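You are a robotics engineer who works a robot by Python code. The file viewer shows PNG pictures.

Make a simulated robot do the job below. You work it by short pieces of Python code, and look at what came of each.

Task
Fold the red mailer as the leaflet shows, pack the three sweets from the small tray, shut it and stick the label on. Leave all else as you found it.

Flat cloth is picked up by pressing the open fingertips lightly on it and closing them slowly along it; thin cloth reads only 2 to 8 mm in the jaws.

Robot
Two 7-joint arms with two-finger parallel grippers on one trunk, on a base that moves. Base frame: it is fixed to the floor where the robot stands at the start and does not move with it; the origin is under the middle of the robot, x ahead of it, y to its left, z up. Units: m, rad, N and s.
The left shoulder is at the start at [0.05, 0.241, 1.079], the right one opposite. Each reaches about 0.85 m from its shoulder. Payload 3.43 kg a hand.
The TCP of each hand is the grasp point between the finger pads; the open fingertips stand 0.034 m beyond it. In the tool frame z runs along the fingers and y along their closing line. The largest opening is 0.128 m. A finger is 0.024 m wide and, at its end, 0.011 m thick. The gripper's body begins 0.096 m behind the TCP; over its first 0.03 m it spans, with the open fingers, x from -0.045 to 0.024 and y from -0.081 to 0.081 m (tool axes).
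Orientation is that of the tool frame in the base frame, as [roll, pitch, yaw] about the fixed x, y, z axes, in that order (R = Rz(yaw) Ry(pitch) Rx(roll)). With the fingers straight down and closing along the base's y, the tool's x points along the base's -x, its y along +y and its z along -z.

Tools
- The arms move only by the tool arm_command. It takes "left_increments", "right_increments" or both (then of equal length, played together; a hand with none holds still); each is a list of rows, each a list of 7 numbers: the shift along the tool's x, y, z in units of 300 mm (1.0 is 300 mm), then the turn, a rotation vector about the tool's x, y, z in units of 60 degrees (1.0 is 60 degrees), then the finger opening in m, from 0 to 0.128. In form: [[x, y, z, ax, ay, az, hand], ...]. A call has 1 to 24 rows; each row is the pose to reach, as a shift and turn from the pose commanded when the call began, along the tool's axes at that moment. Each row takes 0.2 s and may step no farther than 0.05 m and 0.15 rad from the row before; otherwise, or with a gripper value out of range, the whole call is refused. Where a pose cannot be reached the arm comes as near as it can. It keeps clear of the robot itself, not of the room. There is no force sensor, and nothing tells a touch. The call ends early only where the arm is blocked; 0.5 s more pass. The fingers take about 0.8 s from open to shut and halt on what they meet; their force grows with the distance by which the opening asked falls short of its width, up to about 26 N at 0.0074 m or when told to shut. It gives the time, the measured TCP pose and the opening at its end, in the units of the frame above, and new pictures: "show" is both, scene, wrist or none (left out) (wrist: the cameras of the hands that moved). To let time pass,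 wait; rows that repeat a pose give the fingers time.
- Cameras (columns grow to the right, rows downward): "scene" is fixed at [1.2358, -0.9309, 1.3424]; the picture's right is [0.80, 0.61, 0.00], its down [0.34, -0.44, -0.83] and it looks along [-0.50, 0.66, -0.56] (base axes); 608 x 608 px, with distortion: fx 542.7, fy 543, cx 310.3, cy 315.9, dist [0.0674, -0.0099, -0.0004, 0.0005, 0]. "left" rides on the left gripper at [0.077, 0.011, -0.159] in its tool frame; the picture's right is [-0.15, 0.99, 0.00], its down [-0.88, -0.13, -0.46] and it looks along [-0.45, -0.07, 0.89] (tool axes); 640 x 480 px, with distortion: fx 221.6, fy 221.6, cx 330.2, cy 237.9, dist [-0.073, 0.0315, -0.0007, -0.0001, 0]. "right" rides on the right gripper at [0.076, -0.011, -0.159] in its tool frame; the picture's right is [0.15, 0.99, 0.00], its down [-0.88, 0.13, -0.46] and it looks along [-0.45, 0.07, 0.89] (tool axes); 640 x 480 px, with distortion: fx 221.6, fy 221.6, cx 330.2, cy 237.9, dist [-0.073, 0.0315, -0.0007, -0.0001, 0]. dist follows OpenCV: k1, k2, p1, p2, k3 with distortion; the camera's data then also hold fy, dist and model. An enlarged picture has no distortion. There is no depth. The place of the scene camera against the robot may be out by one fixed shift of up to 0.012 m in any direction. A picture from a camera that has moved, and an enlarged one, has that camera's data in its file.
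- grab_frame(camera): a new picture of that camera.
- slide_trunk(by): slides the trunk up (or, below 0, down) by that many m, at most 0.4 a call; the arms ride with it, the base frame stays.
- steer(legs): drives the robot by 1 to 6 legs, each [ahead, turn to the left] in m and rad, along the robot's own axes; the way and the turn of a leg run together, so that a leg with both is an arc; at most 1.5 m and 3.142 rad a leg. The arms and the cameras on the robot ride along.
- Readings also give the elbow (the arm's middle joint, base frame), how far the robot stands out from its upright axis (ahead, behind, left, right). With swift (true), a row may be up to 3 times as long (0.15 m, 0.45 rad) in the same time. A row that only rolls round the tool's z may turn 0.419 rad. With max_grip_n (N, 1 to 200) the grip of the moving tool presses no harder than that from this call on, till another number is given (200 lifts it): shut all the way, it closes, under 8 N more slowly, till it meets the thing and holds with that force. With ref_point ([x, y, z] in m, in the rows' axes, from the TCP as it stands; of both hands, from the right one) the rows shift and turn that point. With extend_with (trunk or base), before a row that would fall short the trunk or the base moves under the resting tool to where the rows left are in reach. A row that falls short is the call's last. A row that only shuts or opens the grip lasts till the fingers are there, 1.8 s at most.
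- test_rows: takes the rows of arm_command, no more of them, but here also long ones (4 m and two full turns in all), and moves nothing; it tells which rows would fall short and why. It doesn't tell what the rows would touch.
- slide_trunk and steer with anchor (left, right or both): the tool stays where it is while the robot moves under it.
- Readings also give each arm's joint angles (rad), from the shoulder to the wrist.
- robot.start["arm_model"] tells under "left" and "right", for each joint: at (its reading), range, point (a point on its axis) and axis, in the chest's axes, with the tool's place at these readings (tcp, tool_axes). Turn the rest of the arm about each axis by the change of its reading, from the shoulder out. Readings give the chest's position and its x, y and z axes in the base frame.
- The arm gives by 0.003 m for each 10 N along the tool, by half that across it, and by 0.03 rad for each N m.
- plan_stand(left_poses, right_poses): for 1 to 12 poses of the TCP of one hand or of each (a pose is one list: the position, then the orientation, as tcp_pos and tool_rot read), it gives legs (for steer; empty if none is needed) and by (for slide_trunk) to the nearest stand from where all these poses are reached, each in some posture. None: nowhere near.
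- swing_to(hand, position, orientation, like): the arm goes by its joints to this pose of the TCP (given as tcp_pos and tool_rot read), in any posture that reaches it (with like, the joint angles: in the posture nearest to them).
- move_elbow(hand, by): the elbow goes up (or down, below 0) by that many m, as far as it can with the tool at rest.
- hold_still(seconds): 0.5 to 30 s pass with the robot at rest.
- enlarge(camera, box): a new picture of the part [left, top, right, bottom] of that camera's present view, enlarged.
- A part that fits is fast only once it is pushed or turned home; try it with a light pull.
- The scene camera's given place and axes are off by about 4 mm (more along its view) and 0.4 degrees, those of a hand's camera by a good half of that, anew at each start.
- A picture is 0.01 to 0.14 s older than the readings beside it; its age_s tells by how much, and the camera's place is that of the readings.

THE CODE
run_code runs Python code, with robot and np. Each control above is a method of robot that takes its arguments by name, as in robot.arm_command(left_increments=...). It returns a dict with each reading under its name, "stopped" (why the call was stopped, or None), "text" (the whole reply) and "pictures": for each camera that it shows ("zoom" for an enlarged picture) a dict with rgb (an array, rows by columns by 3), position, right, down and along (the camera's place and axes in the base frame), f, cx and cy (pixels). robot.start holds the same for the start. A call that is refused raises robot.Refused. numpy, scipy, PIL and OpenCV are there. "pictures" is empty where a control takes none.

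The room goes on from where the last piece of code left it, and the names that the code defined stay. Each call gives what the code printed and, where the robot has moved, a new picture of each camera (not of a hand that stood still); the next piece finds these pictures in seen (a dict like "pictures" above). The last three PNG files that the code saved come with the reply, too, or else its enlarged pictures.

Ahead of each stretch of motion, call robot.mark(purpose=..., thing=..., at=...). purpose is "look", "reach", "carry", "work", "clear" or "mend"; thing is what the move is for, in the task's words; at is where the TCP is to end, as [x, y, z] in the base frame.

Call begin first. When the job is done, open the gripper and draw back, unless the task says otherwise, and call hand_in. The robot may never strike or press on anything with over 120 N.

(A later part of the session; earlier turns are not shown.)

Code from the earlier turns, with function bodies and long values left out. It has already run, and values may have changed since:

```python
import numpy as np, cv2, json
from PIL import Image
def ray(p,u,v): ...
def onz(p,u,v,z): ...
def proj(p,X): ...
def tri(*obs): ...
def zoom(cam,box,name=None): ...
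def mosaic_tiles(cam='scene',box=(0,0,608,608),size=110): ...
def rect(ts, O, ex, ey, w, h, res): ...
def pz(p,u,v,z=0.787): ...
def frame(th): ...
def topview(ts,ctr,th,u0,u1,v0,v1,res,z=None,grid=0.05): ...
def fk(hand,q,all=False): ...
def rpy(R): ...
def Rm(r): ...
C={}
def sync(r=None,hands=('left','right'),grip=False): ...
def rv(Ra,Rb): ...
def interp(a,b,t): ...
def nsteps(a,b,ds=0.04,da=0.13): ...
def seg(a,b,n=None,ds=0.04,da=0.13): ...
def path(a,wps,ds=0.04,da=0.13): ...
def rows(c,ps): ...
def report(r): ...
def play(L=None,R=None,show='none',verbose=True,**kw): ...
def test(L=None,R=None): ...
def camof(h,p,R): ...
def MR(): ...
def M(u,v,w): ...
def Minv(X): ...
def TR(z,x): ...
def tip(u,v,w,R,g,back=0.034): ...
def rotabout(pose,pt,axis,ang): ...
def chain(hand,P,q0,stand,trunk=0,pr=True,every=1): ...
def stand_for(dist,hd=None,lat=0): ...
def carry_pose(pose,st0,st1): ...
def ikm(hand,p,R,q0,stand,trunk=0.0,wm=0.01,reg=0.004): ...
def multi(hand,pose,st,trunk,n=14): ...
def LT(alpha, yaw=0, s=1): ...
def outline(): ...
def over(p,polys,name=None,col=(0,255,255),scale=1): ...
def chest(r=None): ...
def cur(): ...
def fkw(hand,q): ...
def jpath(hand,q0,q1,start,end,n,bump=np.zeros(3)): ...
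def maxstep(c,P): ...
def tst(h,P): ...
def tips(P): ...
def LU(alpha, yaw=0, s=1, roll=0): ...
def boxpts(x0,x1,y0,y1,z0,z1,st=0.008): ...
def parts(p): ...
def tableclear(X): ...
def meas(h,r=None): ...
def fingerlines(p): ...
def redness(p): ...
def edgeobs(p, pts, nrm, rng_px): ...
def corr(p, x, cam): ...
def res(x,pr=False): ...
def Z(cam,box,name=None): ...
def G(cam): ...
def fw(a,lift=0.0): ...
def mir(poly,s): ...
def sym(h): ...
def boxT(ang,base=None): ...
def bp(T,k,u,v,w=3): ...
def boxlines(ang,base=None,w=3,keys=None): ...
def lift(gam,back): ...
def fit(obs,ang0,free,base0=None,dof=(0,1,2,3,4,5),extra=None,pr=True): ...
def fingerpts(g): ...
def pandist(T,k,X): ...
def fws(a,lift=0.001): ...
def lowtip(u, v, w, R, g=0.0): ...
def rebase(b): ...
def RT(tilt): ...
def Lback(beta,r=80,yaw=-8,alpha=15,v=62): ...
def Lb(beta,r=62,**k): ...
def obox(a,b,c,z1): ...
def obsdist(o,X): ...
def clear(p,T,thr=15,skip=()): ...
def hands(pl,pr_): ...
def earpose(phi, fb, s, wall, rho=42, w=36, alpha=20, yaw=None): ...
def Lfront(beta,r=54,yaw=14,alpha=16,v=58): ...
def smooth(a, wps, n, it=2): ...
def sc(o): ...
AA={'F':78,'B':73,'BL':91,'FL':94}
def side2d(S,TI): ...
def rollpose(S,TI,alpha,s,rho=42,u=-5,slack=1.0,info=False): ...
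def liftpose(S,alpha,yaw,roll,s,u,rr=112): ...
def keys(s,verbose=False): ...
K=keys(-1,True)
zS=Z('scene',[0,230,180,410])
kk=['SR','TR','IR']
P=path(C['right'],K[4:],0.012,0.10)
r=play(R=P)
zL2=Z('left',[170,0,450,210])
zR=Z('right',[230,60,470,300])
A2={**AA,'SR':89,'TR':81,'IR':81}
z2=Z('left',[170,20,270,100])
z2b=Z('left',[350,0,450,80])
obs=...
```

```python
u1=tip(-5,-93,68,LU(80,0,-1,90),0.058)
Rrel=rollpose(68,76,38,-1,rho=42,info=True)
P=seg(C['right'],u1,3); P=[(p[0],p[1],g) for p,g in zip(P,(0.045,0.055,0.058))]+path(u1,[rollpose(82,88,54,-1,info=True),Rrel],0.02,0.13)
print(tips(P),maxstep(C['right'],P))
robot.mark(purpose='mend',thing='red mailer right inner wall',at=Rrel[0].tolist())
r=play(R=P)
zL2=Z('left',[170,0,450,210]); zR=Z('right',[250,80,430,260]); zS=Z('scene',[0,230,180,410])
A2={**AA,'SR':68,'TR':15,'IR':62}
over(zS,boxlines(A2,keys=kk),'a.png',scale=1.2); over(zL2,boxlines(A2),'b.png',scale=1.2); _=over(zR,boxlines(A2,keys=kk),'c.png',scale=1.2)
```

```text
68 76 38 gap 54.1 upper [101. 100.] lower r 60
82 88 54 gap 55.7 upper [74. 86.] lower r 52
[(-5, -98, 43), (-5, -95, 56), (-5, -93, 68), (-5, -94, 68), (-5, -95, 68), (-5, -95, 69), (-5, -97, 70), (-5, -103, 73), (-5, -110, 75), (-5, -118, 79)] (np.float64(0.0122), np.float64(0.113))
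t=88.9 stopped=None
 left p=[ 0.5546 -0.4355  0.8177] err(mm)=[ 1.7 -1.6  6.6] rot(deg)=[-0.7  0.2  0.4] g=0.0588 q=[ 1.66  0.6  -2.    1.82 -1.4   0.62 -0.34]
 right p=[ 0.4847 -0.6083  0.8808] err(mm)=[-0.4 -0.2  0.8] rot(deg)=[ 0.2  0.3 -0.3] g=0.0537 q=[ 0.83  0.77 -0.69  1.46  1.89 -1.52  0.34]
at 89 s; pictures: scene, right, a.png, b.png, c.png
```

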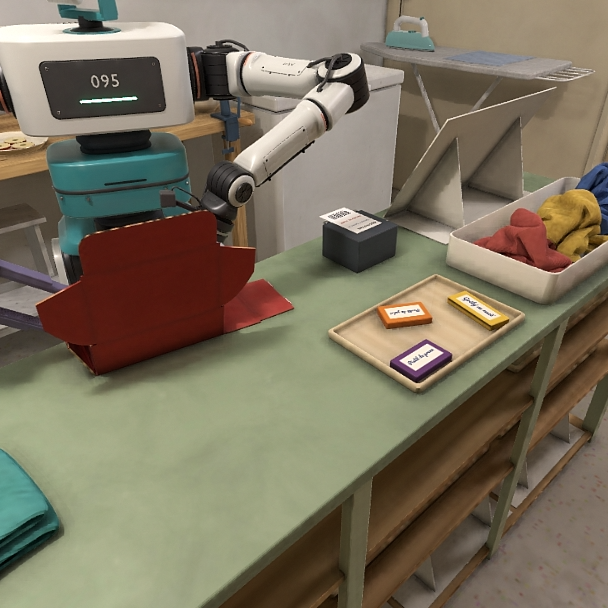

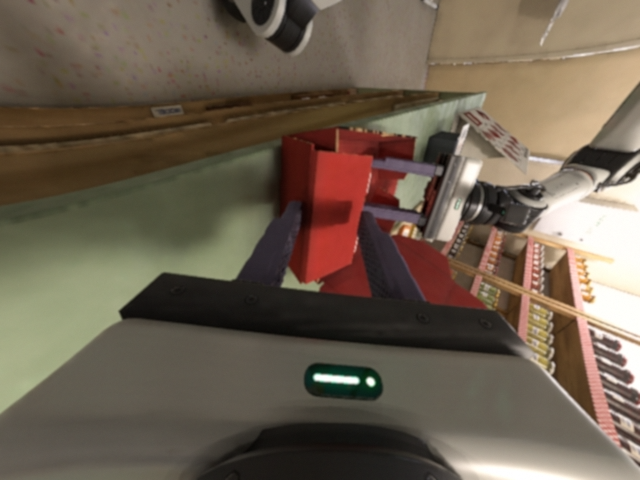

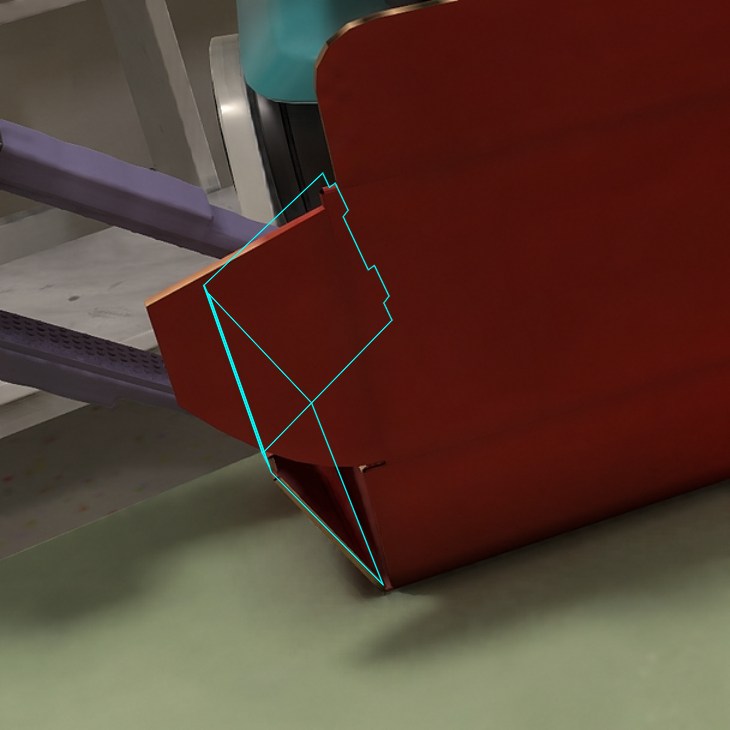

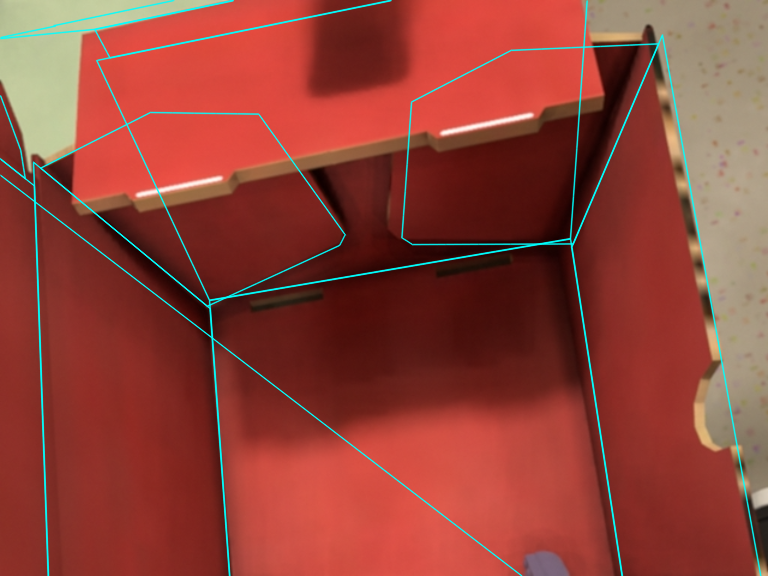

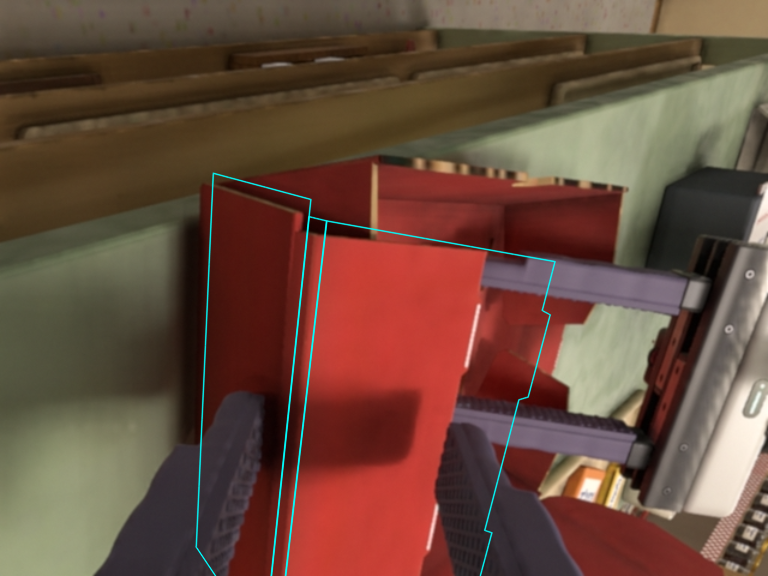

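```python
z1=Z('right',[290,115,350,165],'a.png')
s=1/1.2
obs=sc([(zL2,'IR',(63.5,-252,0),(73,203)),(zL2,'IR',(-63.5,-252,0),(603,95)),(zL2,'IR',(66.5,-185,0),(82,34)),(zL2,'base',(36,-102),(287,303)),(zL2,'base',(-36,-102),(473,266)),(zL2,'B',(138.5,-105.5,1.5),(36,157)),(zL2,'F',(-138.5,-105.5,1.5),(648,28)),
(zR,'IR',(-63.5,-252,0),(485,252)),(zR,'IR',(-66.5,-185,0),(323,236)),(zR,'SR',(-70.5,-178.5,0),(295,214)),(zR,'F',(-138.5,-105.5,1.5),(375,158)),(zR,'F',(-138.5,105.5,1.5),(627,188)),
(zS,'DR',(246,-157.5,1.5),(146,303)),(zS,'SR',(70.5,-178.5,1.5),(274,478)),(zS,'B',(138.5,-105.5,1.5),(363,467))])
for hw in(3.0,1.5):
    HW=hw; print('HW',hw); A,Bs=fit(obs,{**AA,'SR':68,'TR':30,'IR':75},['SR','TR','IR','B','F'],dof=(0,1,5))
HW=3.0
```

```text
HW 3.0
  res IR (-63.5, -252, 0) [ 2.3 -0.2]
  res SR (-70.5, -178.5, 0) [-2.9 -0.4]
  res F (-138.5, -105.5, 1.5) [2.7 0.2]
  res DR (246, -157.5, 1.5) [-0.7 -2.1]
  res SR (70.5, -178.5, 1.5) [-2.9  1.3]
{'SR': 66.9, 'TR': 55.0, 'IR': 47.4, 'B': 77.6, 'F': 79.1} base at [ 0.2 -1.5  0. ] rot [0.  0.  1.4] rms 1.34
HW 1.5
  res B (138.5, -105.5, 1.5) [1.2 1.8]
  res B (138.5, -105.5, 1.5) [0.4 2.3]
{'SR': 69.0, 'TR': 22.8, 'IR': 77.4, 'B': 77.0, 'F': 77.5} base at [ 0.5 -2.2  0. ] rot [0.  0.  1.4] rms 0.79
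at 89 s; pictures: a.png
```

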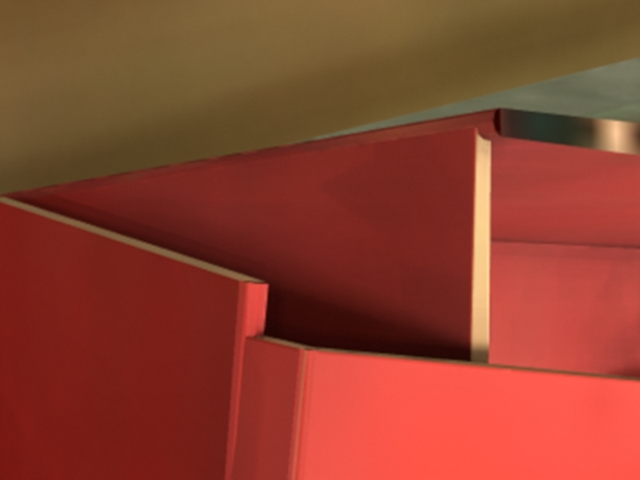

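```python
HW=1.5; rebase(Bs); AA.update(F=77.5,B=77,SR=69,TR=23,IR=77,BR=89,FR=88); Tc=boxT(AA)
RLe=LU(74,0)
La=tip(0,104,86,RLe,0.081); Lb_=tip(0,104,73,RLe,0.081); Lc_=tip(0,104,65.5,RLe,0.052); Ld=tip(0,104,62,RLe,0.052)
c=C['left']
PL=smooth(c,[(c[0]+[0,0,0.06],c[1],0.065),tip(-3,75,104,LU(68,0),0.081),tip(0,104,100,RLe,0.081),La],8)
PL2=[Lb_]+seg(Lb_,Lc_,5)
print(tips(PL),tst('left',PL+PL2)); print([clear(p,Tc,12) for p in PL]); print(clear(Lc_,boxT({**AA,'F':90,'B':90}),15),[hands(Lc_,p) for p in K])
robot.mark(purpose='mend',thing='red mailer left ears',at=Ld[0].tolist())
r=play(L=PL)
zL2=Z('left',[170,100,500,330]); zR=Z('right',[330,90,470,230])
over(zL2,boxlines(AA),'b.png',scale=1.2); _=over(zR,boxlines(AA,keys=['FL','BL','F']),'c.png',scale=1.2)
```

```text
[(-10, 26, 22), (-10, 27, 42), (-9, 33, 61), (-7, 44, 77), (-5, 60, 91), (-3, 77, 100), (-1, 95, 101), (0, 104, 86)] every row is in reach
[{}, {}, {}, {}, {}, {}, {}, {}]
{'finger-FL': 1, 'finger-BL': 1, 'body-DL': 5} [215, 186, 160, 148, 127, 109, 95, 87]
t=91.0 stopped=None
 left p=[ 0.5866 -0.373   0.899 ] err(mm)=[-0.1  0.7 -0.2] rot(deg)=[-0.3  0.  -0.2] g=0.0800 q=[ 1.94  0.63 -1.99  1.86 -1.25  1.03 -0.3 ]
 right p=[ 0.4851 -0.6084  0.8805] err(mm)=[ 0.  -0.3  0.5] rot(deg)=[ 0.1  0.5 -0. ] g=0.0537 q=[ 0.83  0.77 -0.69  1.46  1.89 -1.52  0.34]
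at 91 s; pictures: scene, left, b.png, c.png
```

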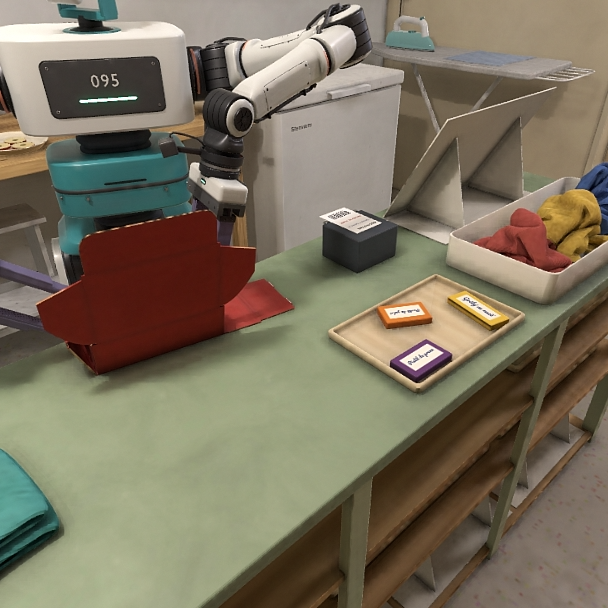

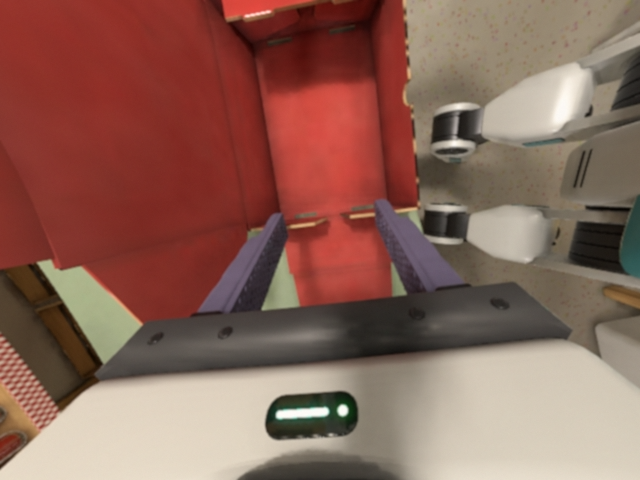

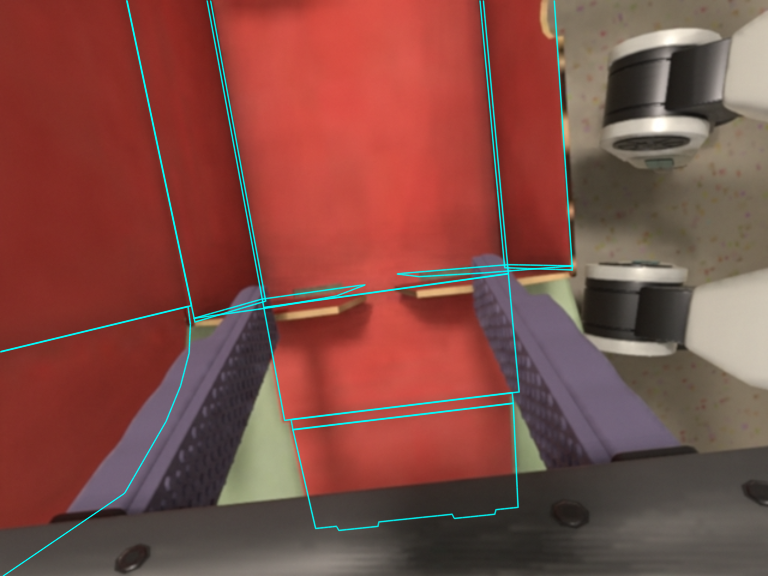

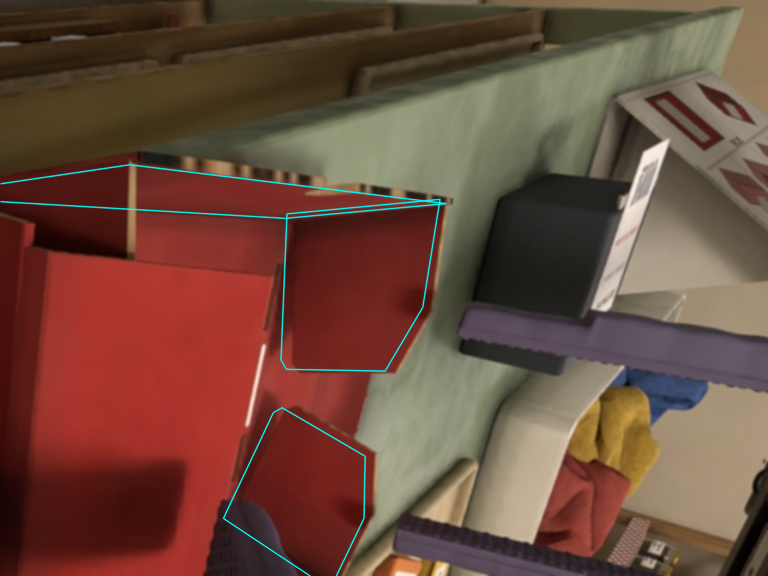

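```python
Lb_=tip(0,107,73,RLe,0.081); Lc_=tip(0,107,65.5,RLe,0.051); Ld=tip(0,107,62.5,RLe,0.051)
PL2=[Lb_]+seg(Lb_,Lc_,5)+[Lc_,Ld]
r=play(L=PL2)
AA.update(F=89,B=89)
zL2=Z('left',[170,0,500,300]); zR=Z('right',[280,90,470,260]); zS=Z('scene',[0,170,320,460])
over(zL2,boxlines(AA),'b.png',scale=1.2); over(zR,boxlines(AA,keys=['FL','BL','F','FR','SR']),'c.png',scale=1.2); _=over(zS,boxlines(AA,keys=['B','D','K','DR','DL']),'a.png',scale=1.2)
```

```text
t=92.8 stopped=None
 left p=[ 0.5882 -0.3709  0.8811] err(mm)=[ 0.4 -0.   5.4] rot(deg)=[-0.3 -0.6 -0.3] g=0.0503 q=[ 1.91  0.64 -2.01  1.87 -1.3   1.   -0.29]
 right p=[ 0.4847 -0.6082  0.8804] err(mm)=[-0.4 -0.1  0.4] rot(deg)=[ 0.1  0.5 -0. ] g=0.0537 q=[ 0.83  0.77 -0.69  1.46  1.89 -1.52  0.34]
at 93 s; pictures: scene, left, b.png, c.png, a.png
```

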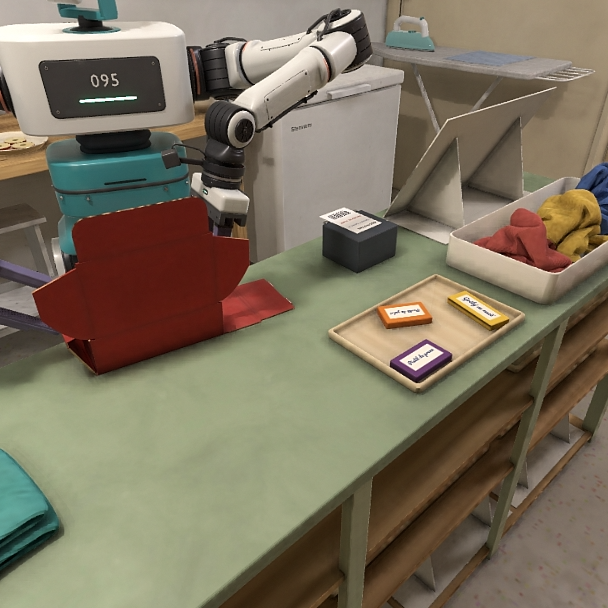

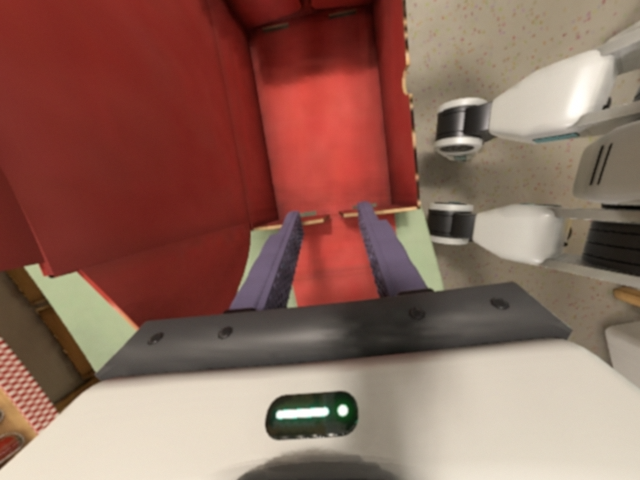

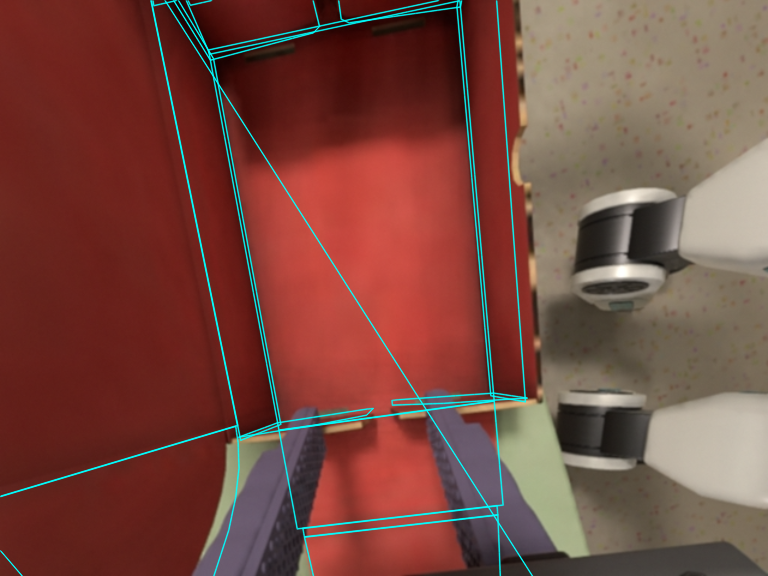

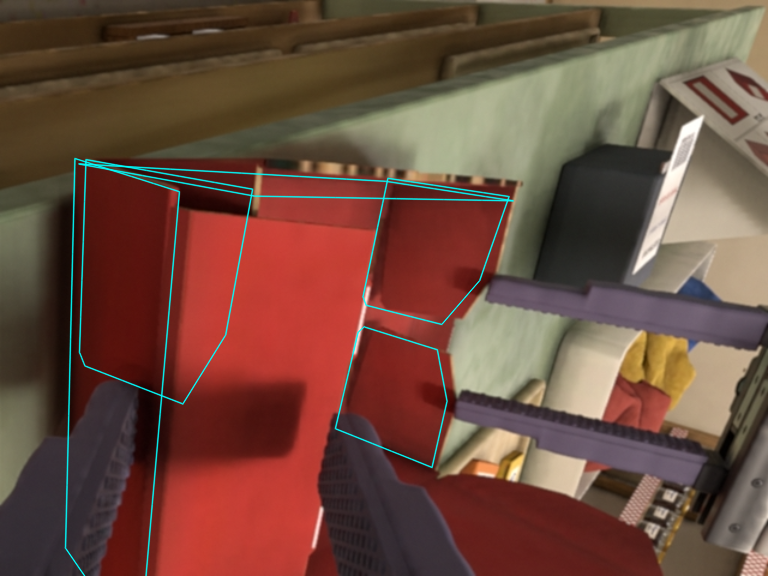

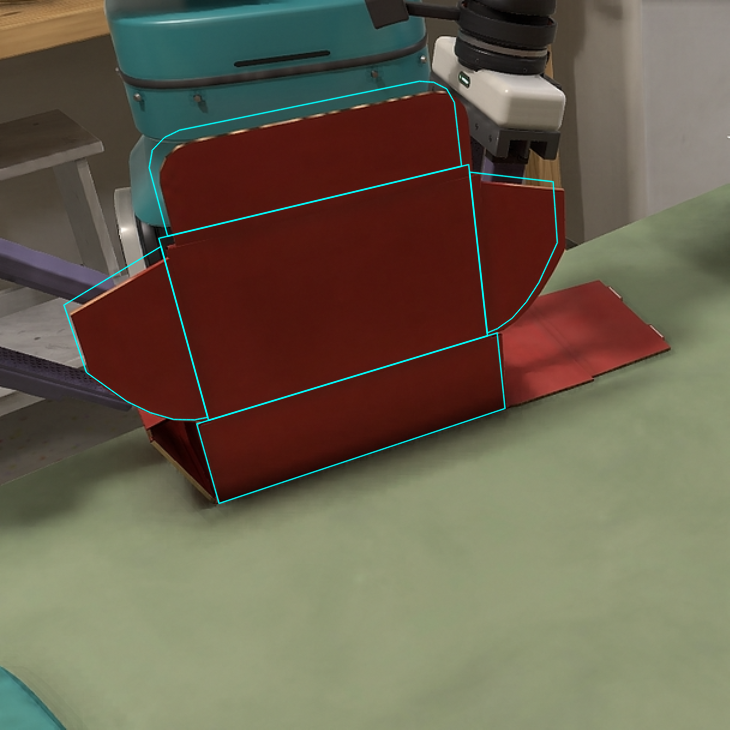

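```python
def wallfit(obs,free=('F','B'),dof=(0,1,5)):
    return fit(obs,AA,list(free),dof=dof)
s=1/1.2
obs=sc([(zL2,'base',(36,-102),(270,51)),(zL2,'base',(-36,-102),(398,27)),(zL2,'B',(138.5,105.5,1.5),(229,441)),(zL2,'F',(-138.5,105.5,1.5),(539,401)),(zL2,'F',(-138.5,10,1.5),(525,185)),
(zR,'F',(-138.5,-105.5,1.5),(262,162)),(zR,'F',(-138.5,105.5,1.5),(519,184)),(zS,'DR',(246,-157.5,1.5),(70,316)),(zS,'DL',(246,157.5,1.5),(563,189)),(zS,'IL',(63.5,252),(670,348)),(zS,'SL',(70.5,178.5),(593,379))])
A,Bs=wallfit(obs)
Le=tip(1.5,107,62,RLe,0.043)
r=play(L=seg(C['left'],Le,2)+[Le])
zL2=Z('left',[170,0,500,300]); zR=Z('right',[280,90,470,260]); zS=Z('scene',[0,170,320,460])
rebase(Bs); AA.update(F=87,B=89)
over(zL2,boxlines(AA),'b.png',scale=1.2); over(zR,boxlines(AA,keys=['FL','BL','F','FR','SR']),'c.png',scale=1.2); _=over(zS,boxlines(AA,keys=['B','D','K','DR','DL']),'a.png',scale=1.2)
```

```text
res F (-138.5, 10, 1.5) [ 0.6 -2. ]
{'F': 84.2, 'B': 84.9} base at [-0.1  1.   0. ] rot [ 0.   0.  -0.2] rms 0.73
t=93.8 stopped=None
 left p=[ 0.5898 -0.3711  0.8791] err(mm)=[0.6 0.3 3.9] rot(deg)=[-0.4 -0.4 -0.4] g=0.0426 q=[ 1.9   0.64 -2.01  1.86 -1.3   1.   -0.3 ]
 right p=[ 0.4846 -0.6083  0.8803] err(mm)=[-0.5 -0.2  0.3] rot(deg)=[ 0.1  0.5 -0. ] g=0.0537 q=[ 0.83  0.77 -0.69  1.46  1.89 -1.52  0.34]
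at 94 s; pictures: scene, left, b.png, c.png, a.png
```

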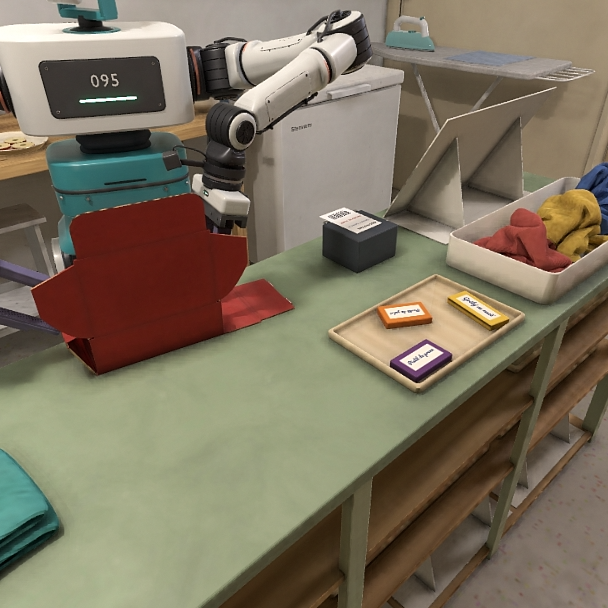

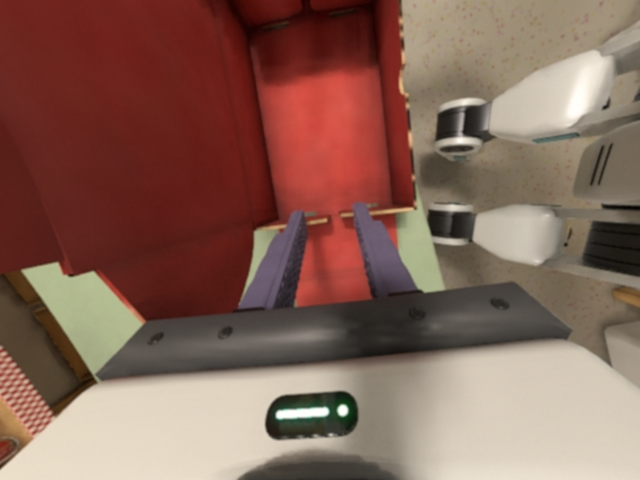

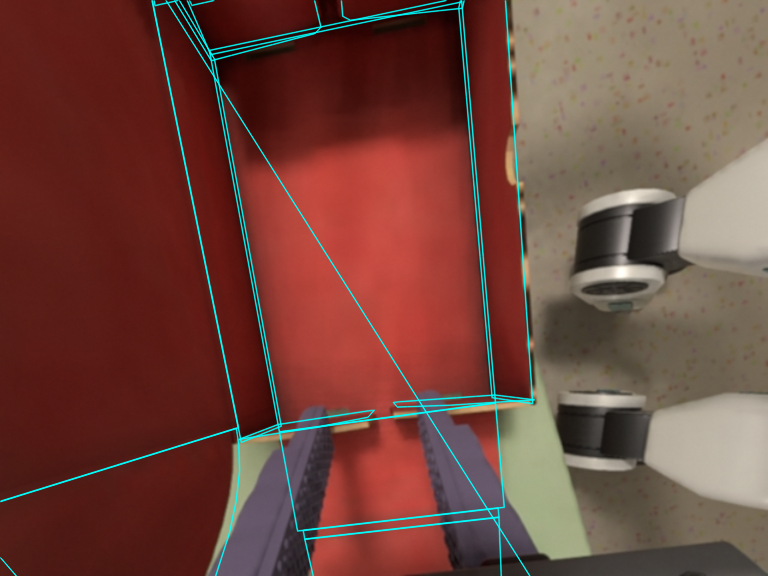

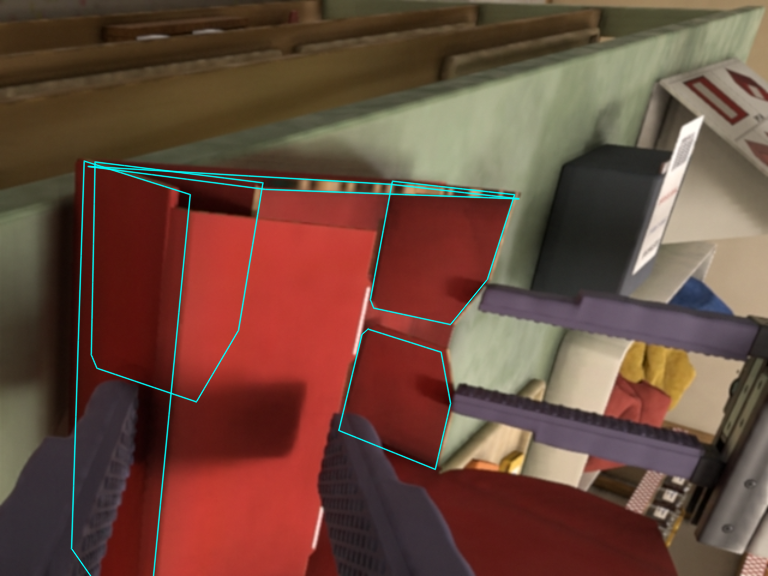

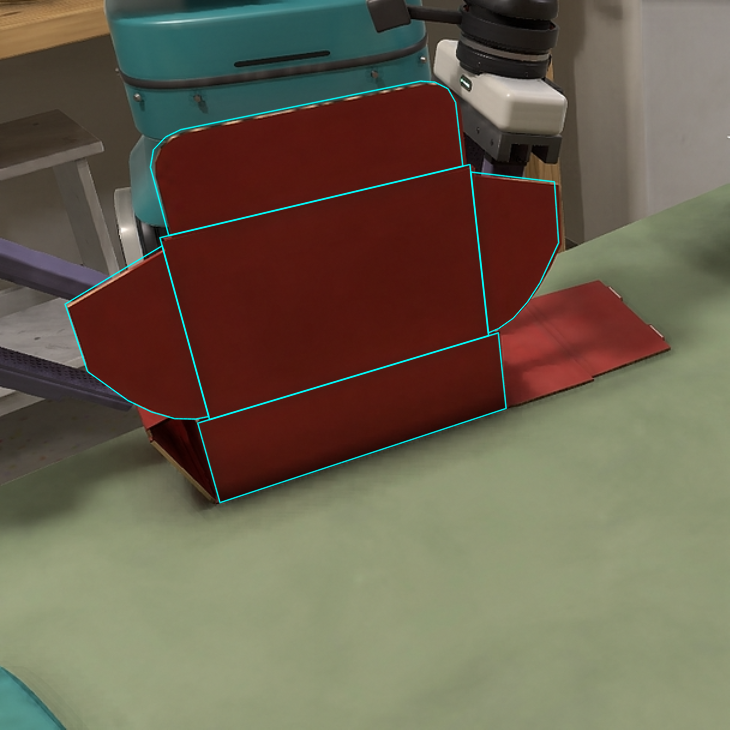

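```python
def side2d(S,T,I):
    d=lambda a:np.array([np.cos(np.radians(a)),np.sin(np.radians(a))]); nrm=lambda a:np.array([np.sin(np.radians(a)),-np.cos(np.radians(a))])
    H0=np.array([109.,1.5]); H1=H0+69.5*d(S); H2=H1+6.5*d(S+T)
    return H0,d(S),nrm(S),H2,d(S+T+I),nrm(S+T+I)
def rollpose(S,T,I,alpha,s,rho=42,u=-3,slack=0.5,info=False):
    H0,d0,n0,H2,d2,n2=side2d(S,T,I); a=np.radians(alpha); z=np.array([-np.cos(a),-np.sin(a)]); y=np.array([np.sin(a),-np.cos(a)])
    cu=[-0.7*y-1.2*z,-10.3*y-1.2*z]; cl=[0.7*y-1.2*z,10.3*y-1.2*z]
    c=min(cu,key=lambda c:c@n2); Eu=H2+rho*d2+1.5*n2-c
    c=min(cl,key=lambda c:c@n0); gap=(1.5+slack-(Eu+c-H0)@n0)/(y@n0)
    tc=Eu+y*gap/2
    if info: print(S,T,I,alpha,'gap %.1f'%gap,'upper',np.round(Eu),'lower r %.0f'%((Eu+y*gap+c-H0)@d0))
    return tip(u,s*tc[0],tc[1],LU(alpha,0,s,90),max(0,gap)/1000)
K=[rollpose(S,T_,I,al,-1,rho=rh,info=True) for S,T_,I,al,rh in[(78,25,66,52,42),(88,25,75,63,42),(89.5,32,88,73,43),(89.5,40,97,81,44),(89.5,50,103,87,45),(89.5,62,104,90,47)]]
P=path(C['right'],K[:4],0.014,0.12); print(len(P),tst('right',P),[clear(p,boxT(AA),12,skip=('SR','TR','IR','FR','BR')) for p in K],[hands(C['left'],p) for p in K])
robot.mark(purpose='work',thing='red mailer right inner wall',at=K[-1][0].tolist())
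r=play(R=P)
zL2=Z('left',[220,0,440,160]); zR=Z('right',[280,110,420,250])
AA.update(F=88,B=88,SR=89.5,TR=40,IR=97)
over(zL2,boxlines(AA,keys=kk),'b.png',scale=1.2); _=over(zR,boxlines(AA,keys=kk,w=0),'c.png',scale=1.2)
```

```text
78 25 66 52 gap 50.6 upper [81. 84.] lower r 53
88 25 75 63 gap 49.8 upper [67. 71.] lower r 48
89.5 32 88 73 gap 43.9 upper [68. 55.] lower r 42
89.5 40 97 81 gap 36.3 upper [75. 44.] lower r 38
89.5 50 103 87 gap 27.4 upper [83. 35.] lower r 33
89.5 62 104 90 gap 19.2 upper [91. 28.] lower r 27
9 every row is in reach [{}, {}, {}, {}, {}, {}] [169, 137, 116, 102, 89, 87]
t=96.0 stopped=None
 left p=[ 0.5898 -0.3711  0.8791] err(mm)=[0.6 0.3 3.9] rot(deg)=[-0.5 -0.5 -0.4] g=0.0426 q=[ 1.9   0.64 -2.01  1.87 -1.3   1.   -0.3 ]
 right p=[ 0.507  -0.5672  0.8565] err(mm)=[0.3 0.8 1.4] rot(deg)=[-0.2  0.4 -0.1] g=0.0357 q=[ 1.16  0.52 -1.07  1.63  1.33 -1.75  0.83]
at 96 s; pictures: scene, right, b.png, c.png
```

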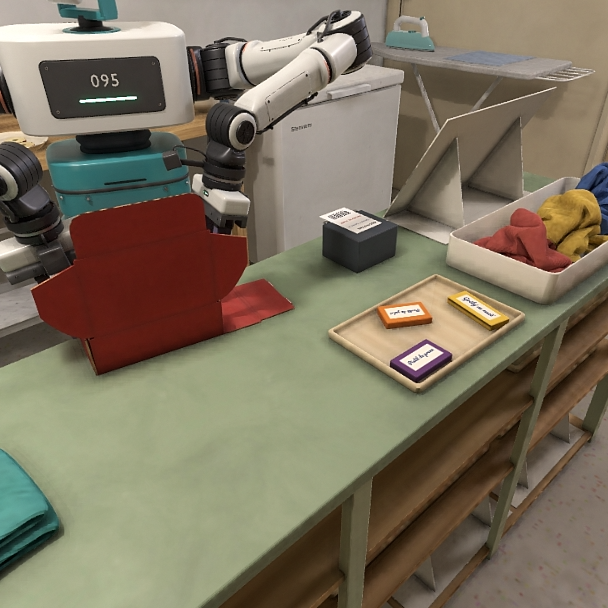

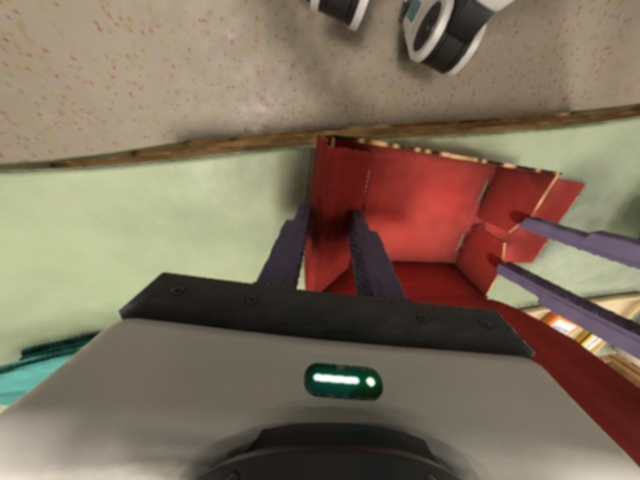

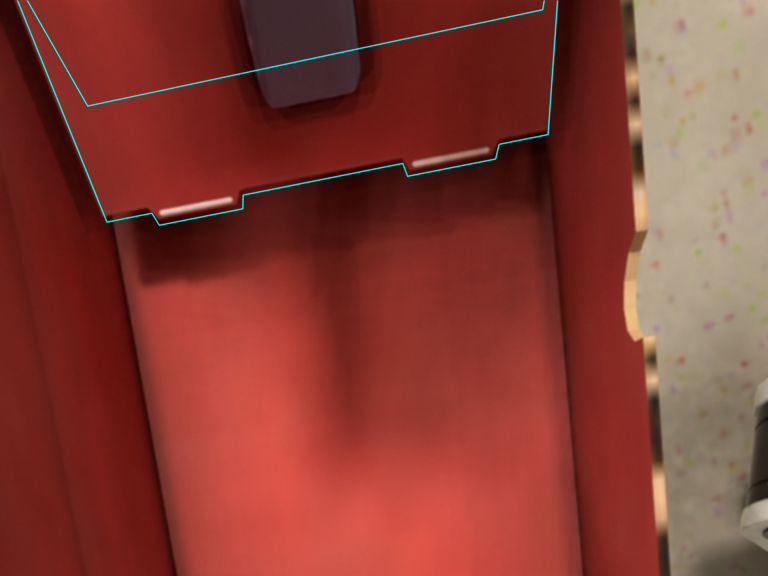

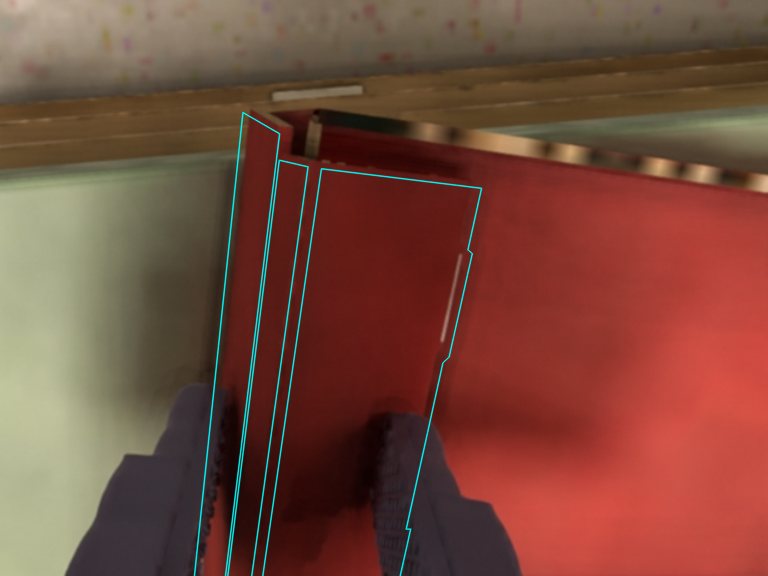

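```python
K2=[rollpose(S,T_,I,al,-1,rho=rh,slack=-1.0,info=True) for S,T_,I,al,rh in[(90,50,103,87,45),(90,62,104,90,48)]]
P=path(C['right'],K2,0.008,0.12); print(len(P))
r=play(R=P)
zL2=Z('left',[220,0,440,160]); zR=Z('right',[280,110,420,250])
AA.update(SR=90,TR=62,IR=104)
over(zL2,boxlines(AA,keys=kk),'b.png',scale=1.2); _=over(zR,boxlines(AA,keys=kk,w=0),'c.png',scale=1.2)
```

```text
90 50 103 87 gap 25.9 upper [83. 35.] lower r 33
90 62 104 90 gap 17.9 upper [91. 27.] lower r 26
2
t=97.3 stopped=None
 left p=[ 0.5899 -0.3712  0.8789] err(mm)=[0.7 0.2 3.7] rot(deg)=[-0.4 -0.5 -0.4] g=0.0425 q=[ 1.9   0.64 -2.01  1.87 -1.3   1.   -0.3 ]
 right p=[ 0.5055 -0.5716  0.8415] err(mm)=[-0.4 -1.7  0.4] rot(deg)=[-0.   0.3 -0.2] g=0.0172 q=[ 1.19  0.46 -1.16  1.62  1.24 -1.81  0.88]
at 97 s; pictures: scene, right, b.png, c.png
```

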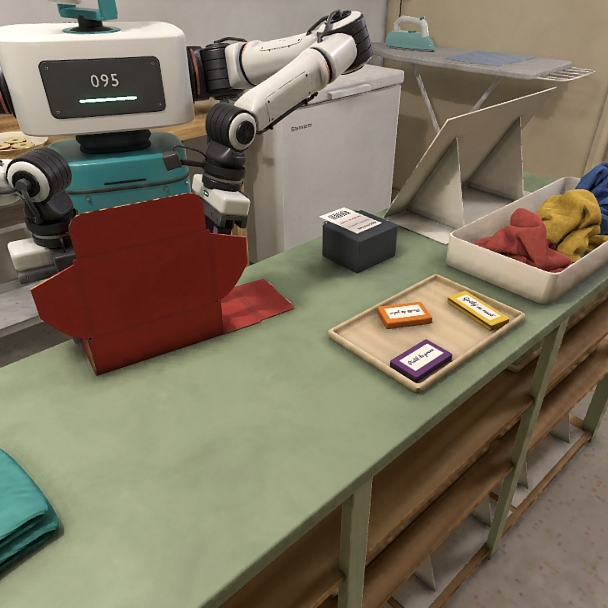

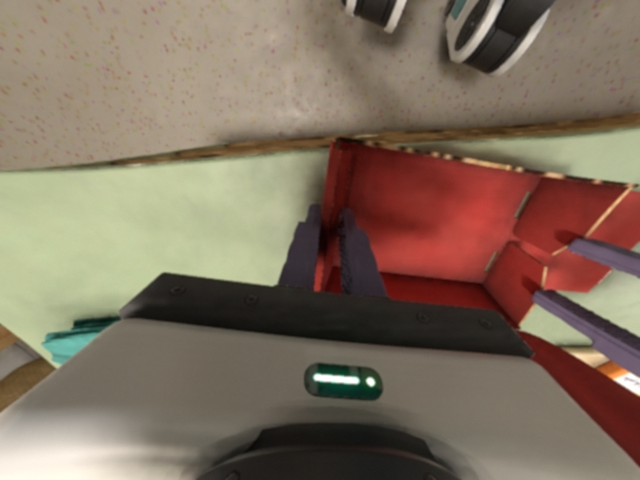

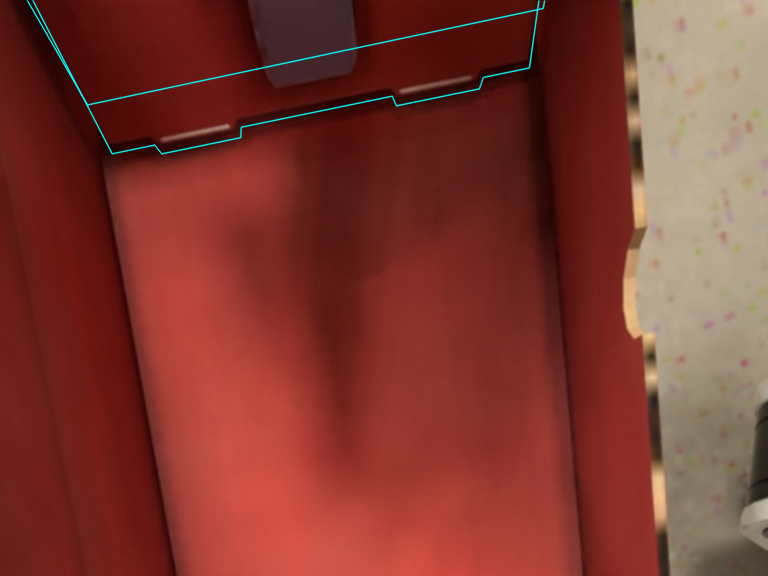

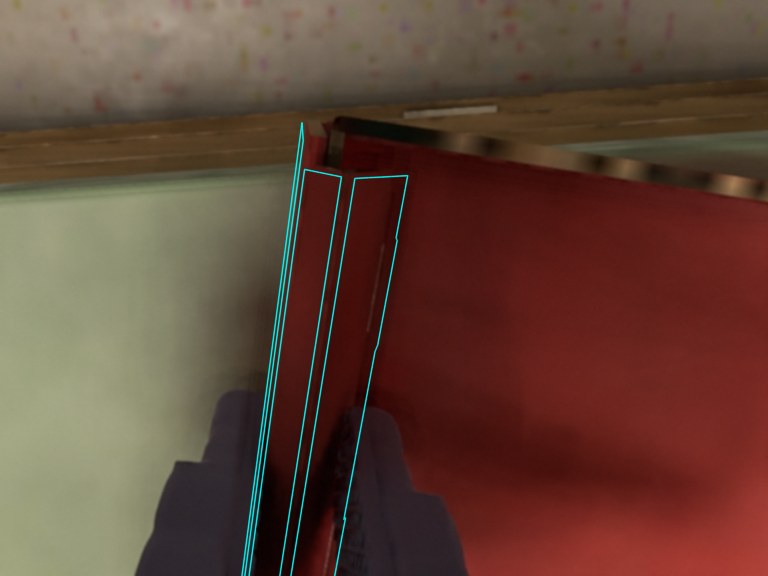

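```python
Rsq=tip(-3,-105,25,LU(90,0,-1,90),0.009)
P=seg(C['right'],Rsq,2)+[(Rsq[0],Rsq[1],0.0)]
r=play(R=P)
zL2=Z('left',[240,0,400,90]); zR=Z('right',[290,120,390,220])
AA.update(SR=90,TR=90,IR=90)
Image.fromarray(np.clip(zL2['rgb'].astype(float)**0.7*255**0.3*1.2,0,255).astype(np.uint8)).save('b.png'); Image.fromarray(np.clip(zR['rgb'].astype(float)**0.7*255**0.3*1.2,0,255).astype(np.uint8)).save('c.png')
```

```text
t=98.9 stopped=None
 left p=[ 0.59   -0.3712  0.8789] err(mm)=[0.8 0.2 3.7] rot(deg)=[-0.5 -0.5 -0.5] g=0.0421 q=[ 1.9   0.64 -2.01  1.87 -1.3   1.   -0.3 ]
 right p=[ 0.5027 -0.5742  0.8391] err(mm)=[-1.3  0.4 -0.4] rot(deg)=[ 0.2  0.1 -0. ] g=0.0086 q=[ 1.18  0.48 -1.16  1.62  1.23 -1.8   0.87]
at 99 s; pictures: scene, right, b.png, c.png
```

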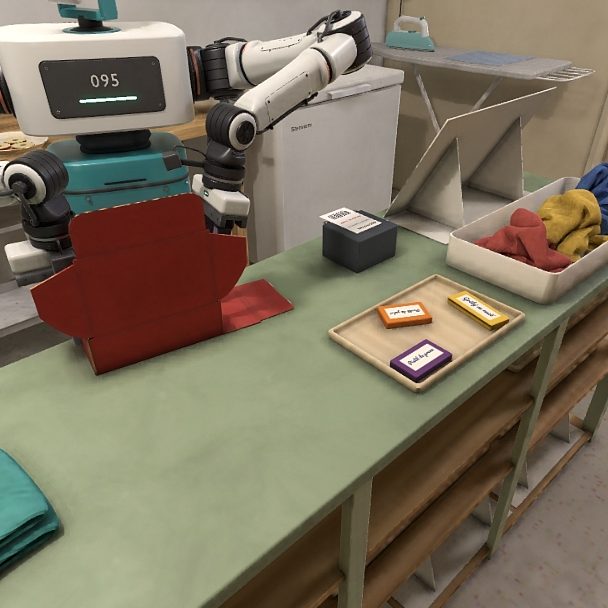

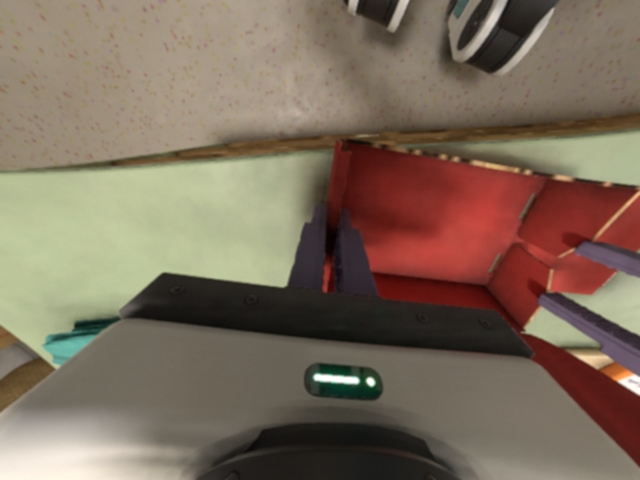

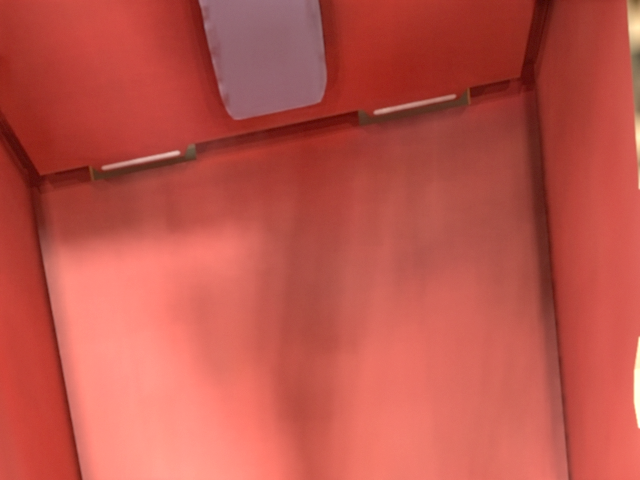

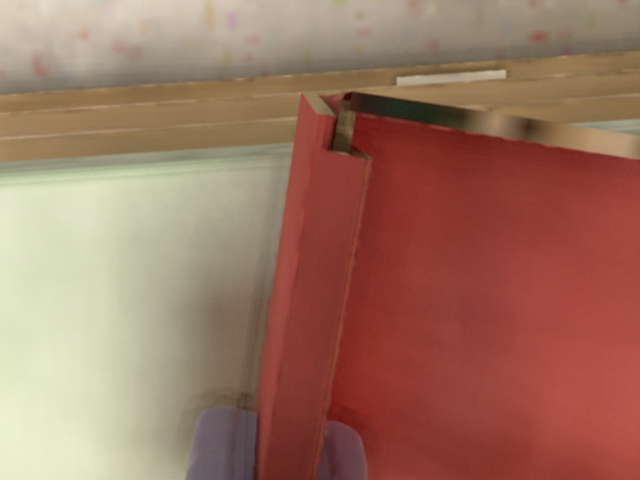

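```python
def bright(p,g=0.7,k=1.2): return np.clip(p['rgb'].astype(float)**g*255**(1-g)*k,0,255).astype(np.uint8)
z1=Z('left',[245,10,305,55]); z2=Z('left',[318,-0,378,45])
Image.fromarray(np.hstack([bright(z1),bright(z2)])).save('a.png')
Image.fromarray(np.hstack([over(z,boxlines(AA,keys=['IR'],w=0)+[[M(u,v,3) for u,v in[(sg*22,-100),(sg*51,-100),(sg*51,-104.5),(sg*22,-104.5),(sg*22,-100)]] for sg in(1,-1)]) for z in(z1,z2)])).save('b.png')
print(Minv(z1['position']))
```

```text
[-10.3132  84.7189 267.2143]
at 99 s; pictures: a.png, b.png
```

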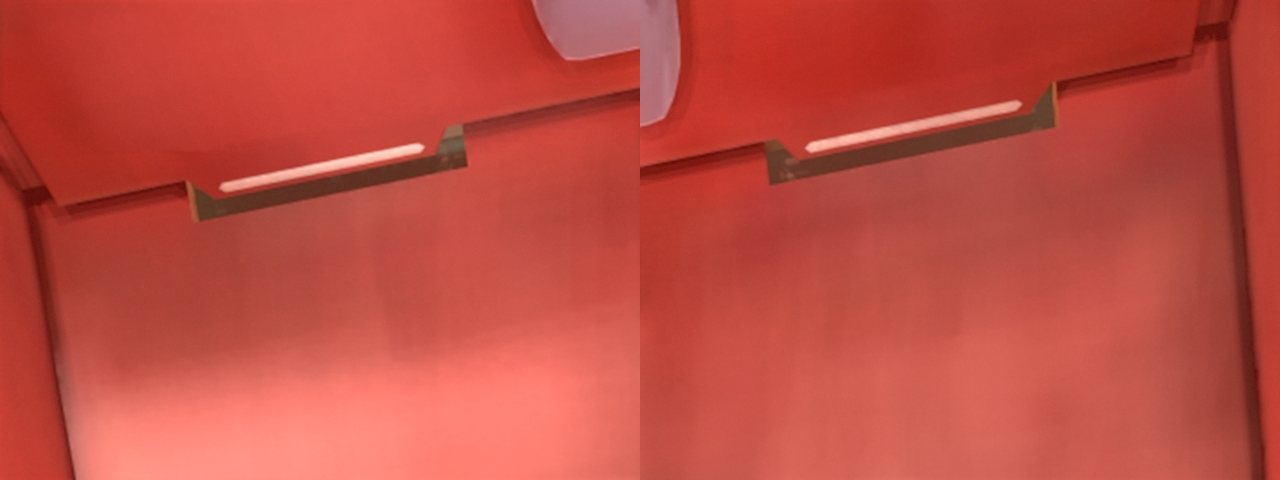

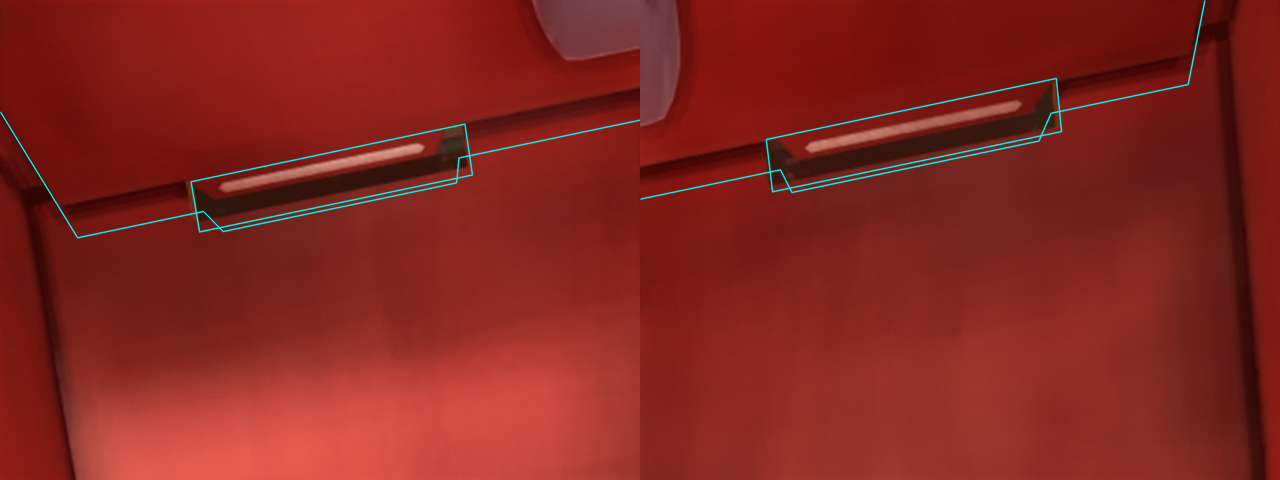

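```python
c=C['right']; d=(c[0]-[0,0,0.014],c[1],0.0)
r=play(R=seg(c,d,4))
z1=Z('left',[245,10,305,55]); z2=Z('left',[318,-0,378,45])
Image.fromarray(np.hstack([bright(z1),bright(z2)])).save('a.png')
zR=Z('right',[290,120,390,220]); Image.fromarray(bright(zR)).save('c.png')
```

```text
t=100.3 stopped=None
 left p=[ 0.59   -0.3709  0.879 ] err(mm)=[0.8 0.5 3.8] rot(deg)=[-0.7 -0.6 -0.2] g=0.0421 q=[ 1.9   0.64 -2.01  1.86 -1.3   0.99 -0.3 ]
 right p=[ 0.5028 -0.5744  0.8389] err(mm)=[-1.2  0.2 13.4] rot(deg)=[-0.   0.1 -0.1] g=0.0082 q=[ 1.18  0.48 -1.16  1.62  1.23 -1.8   0.86]
at 100 s; pictures: scene, a.png, c.png
```

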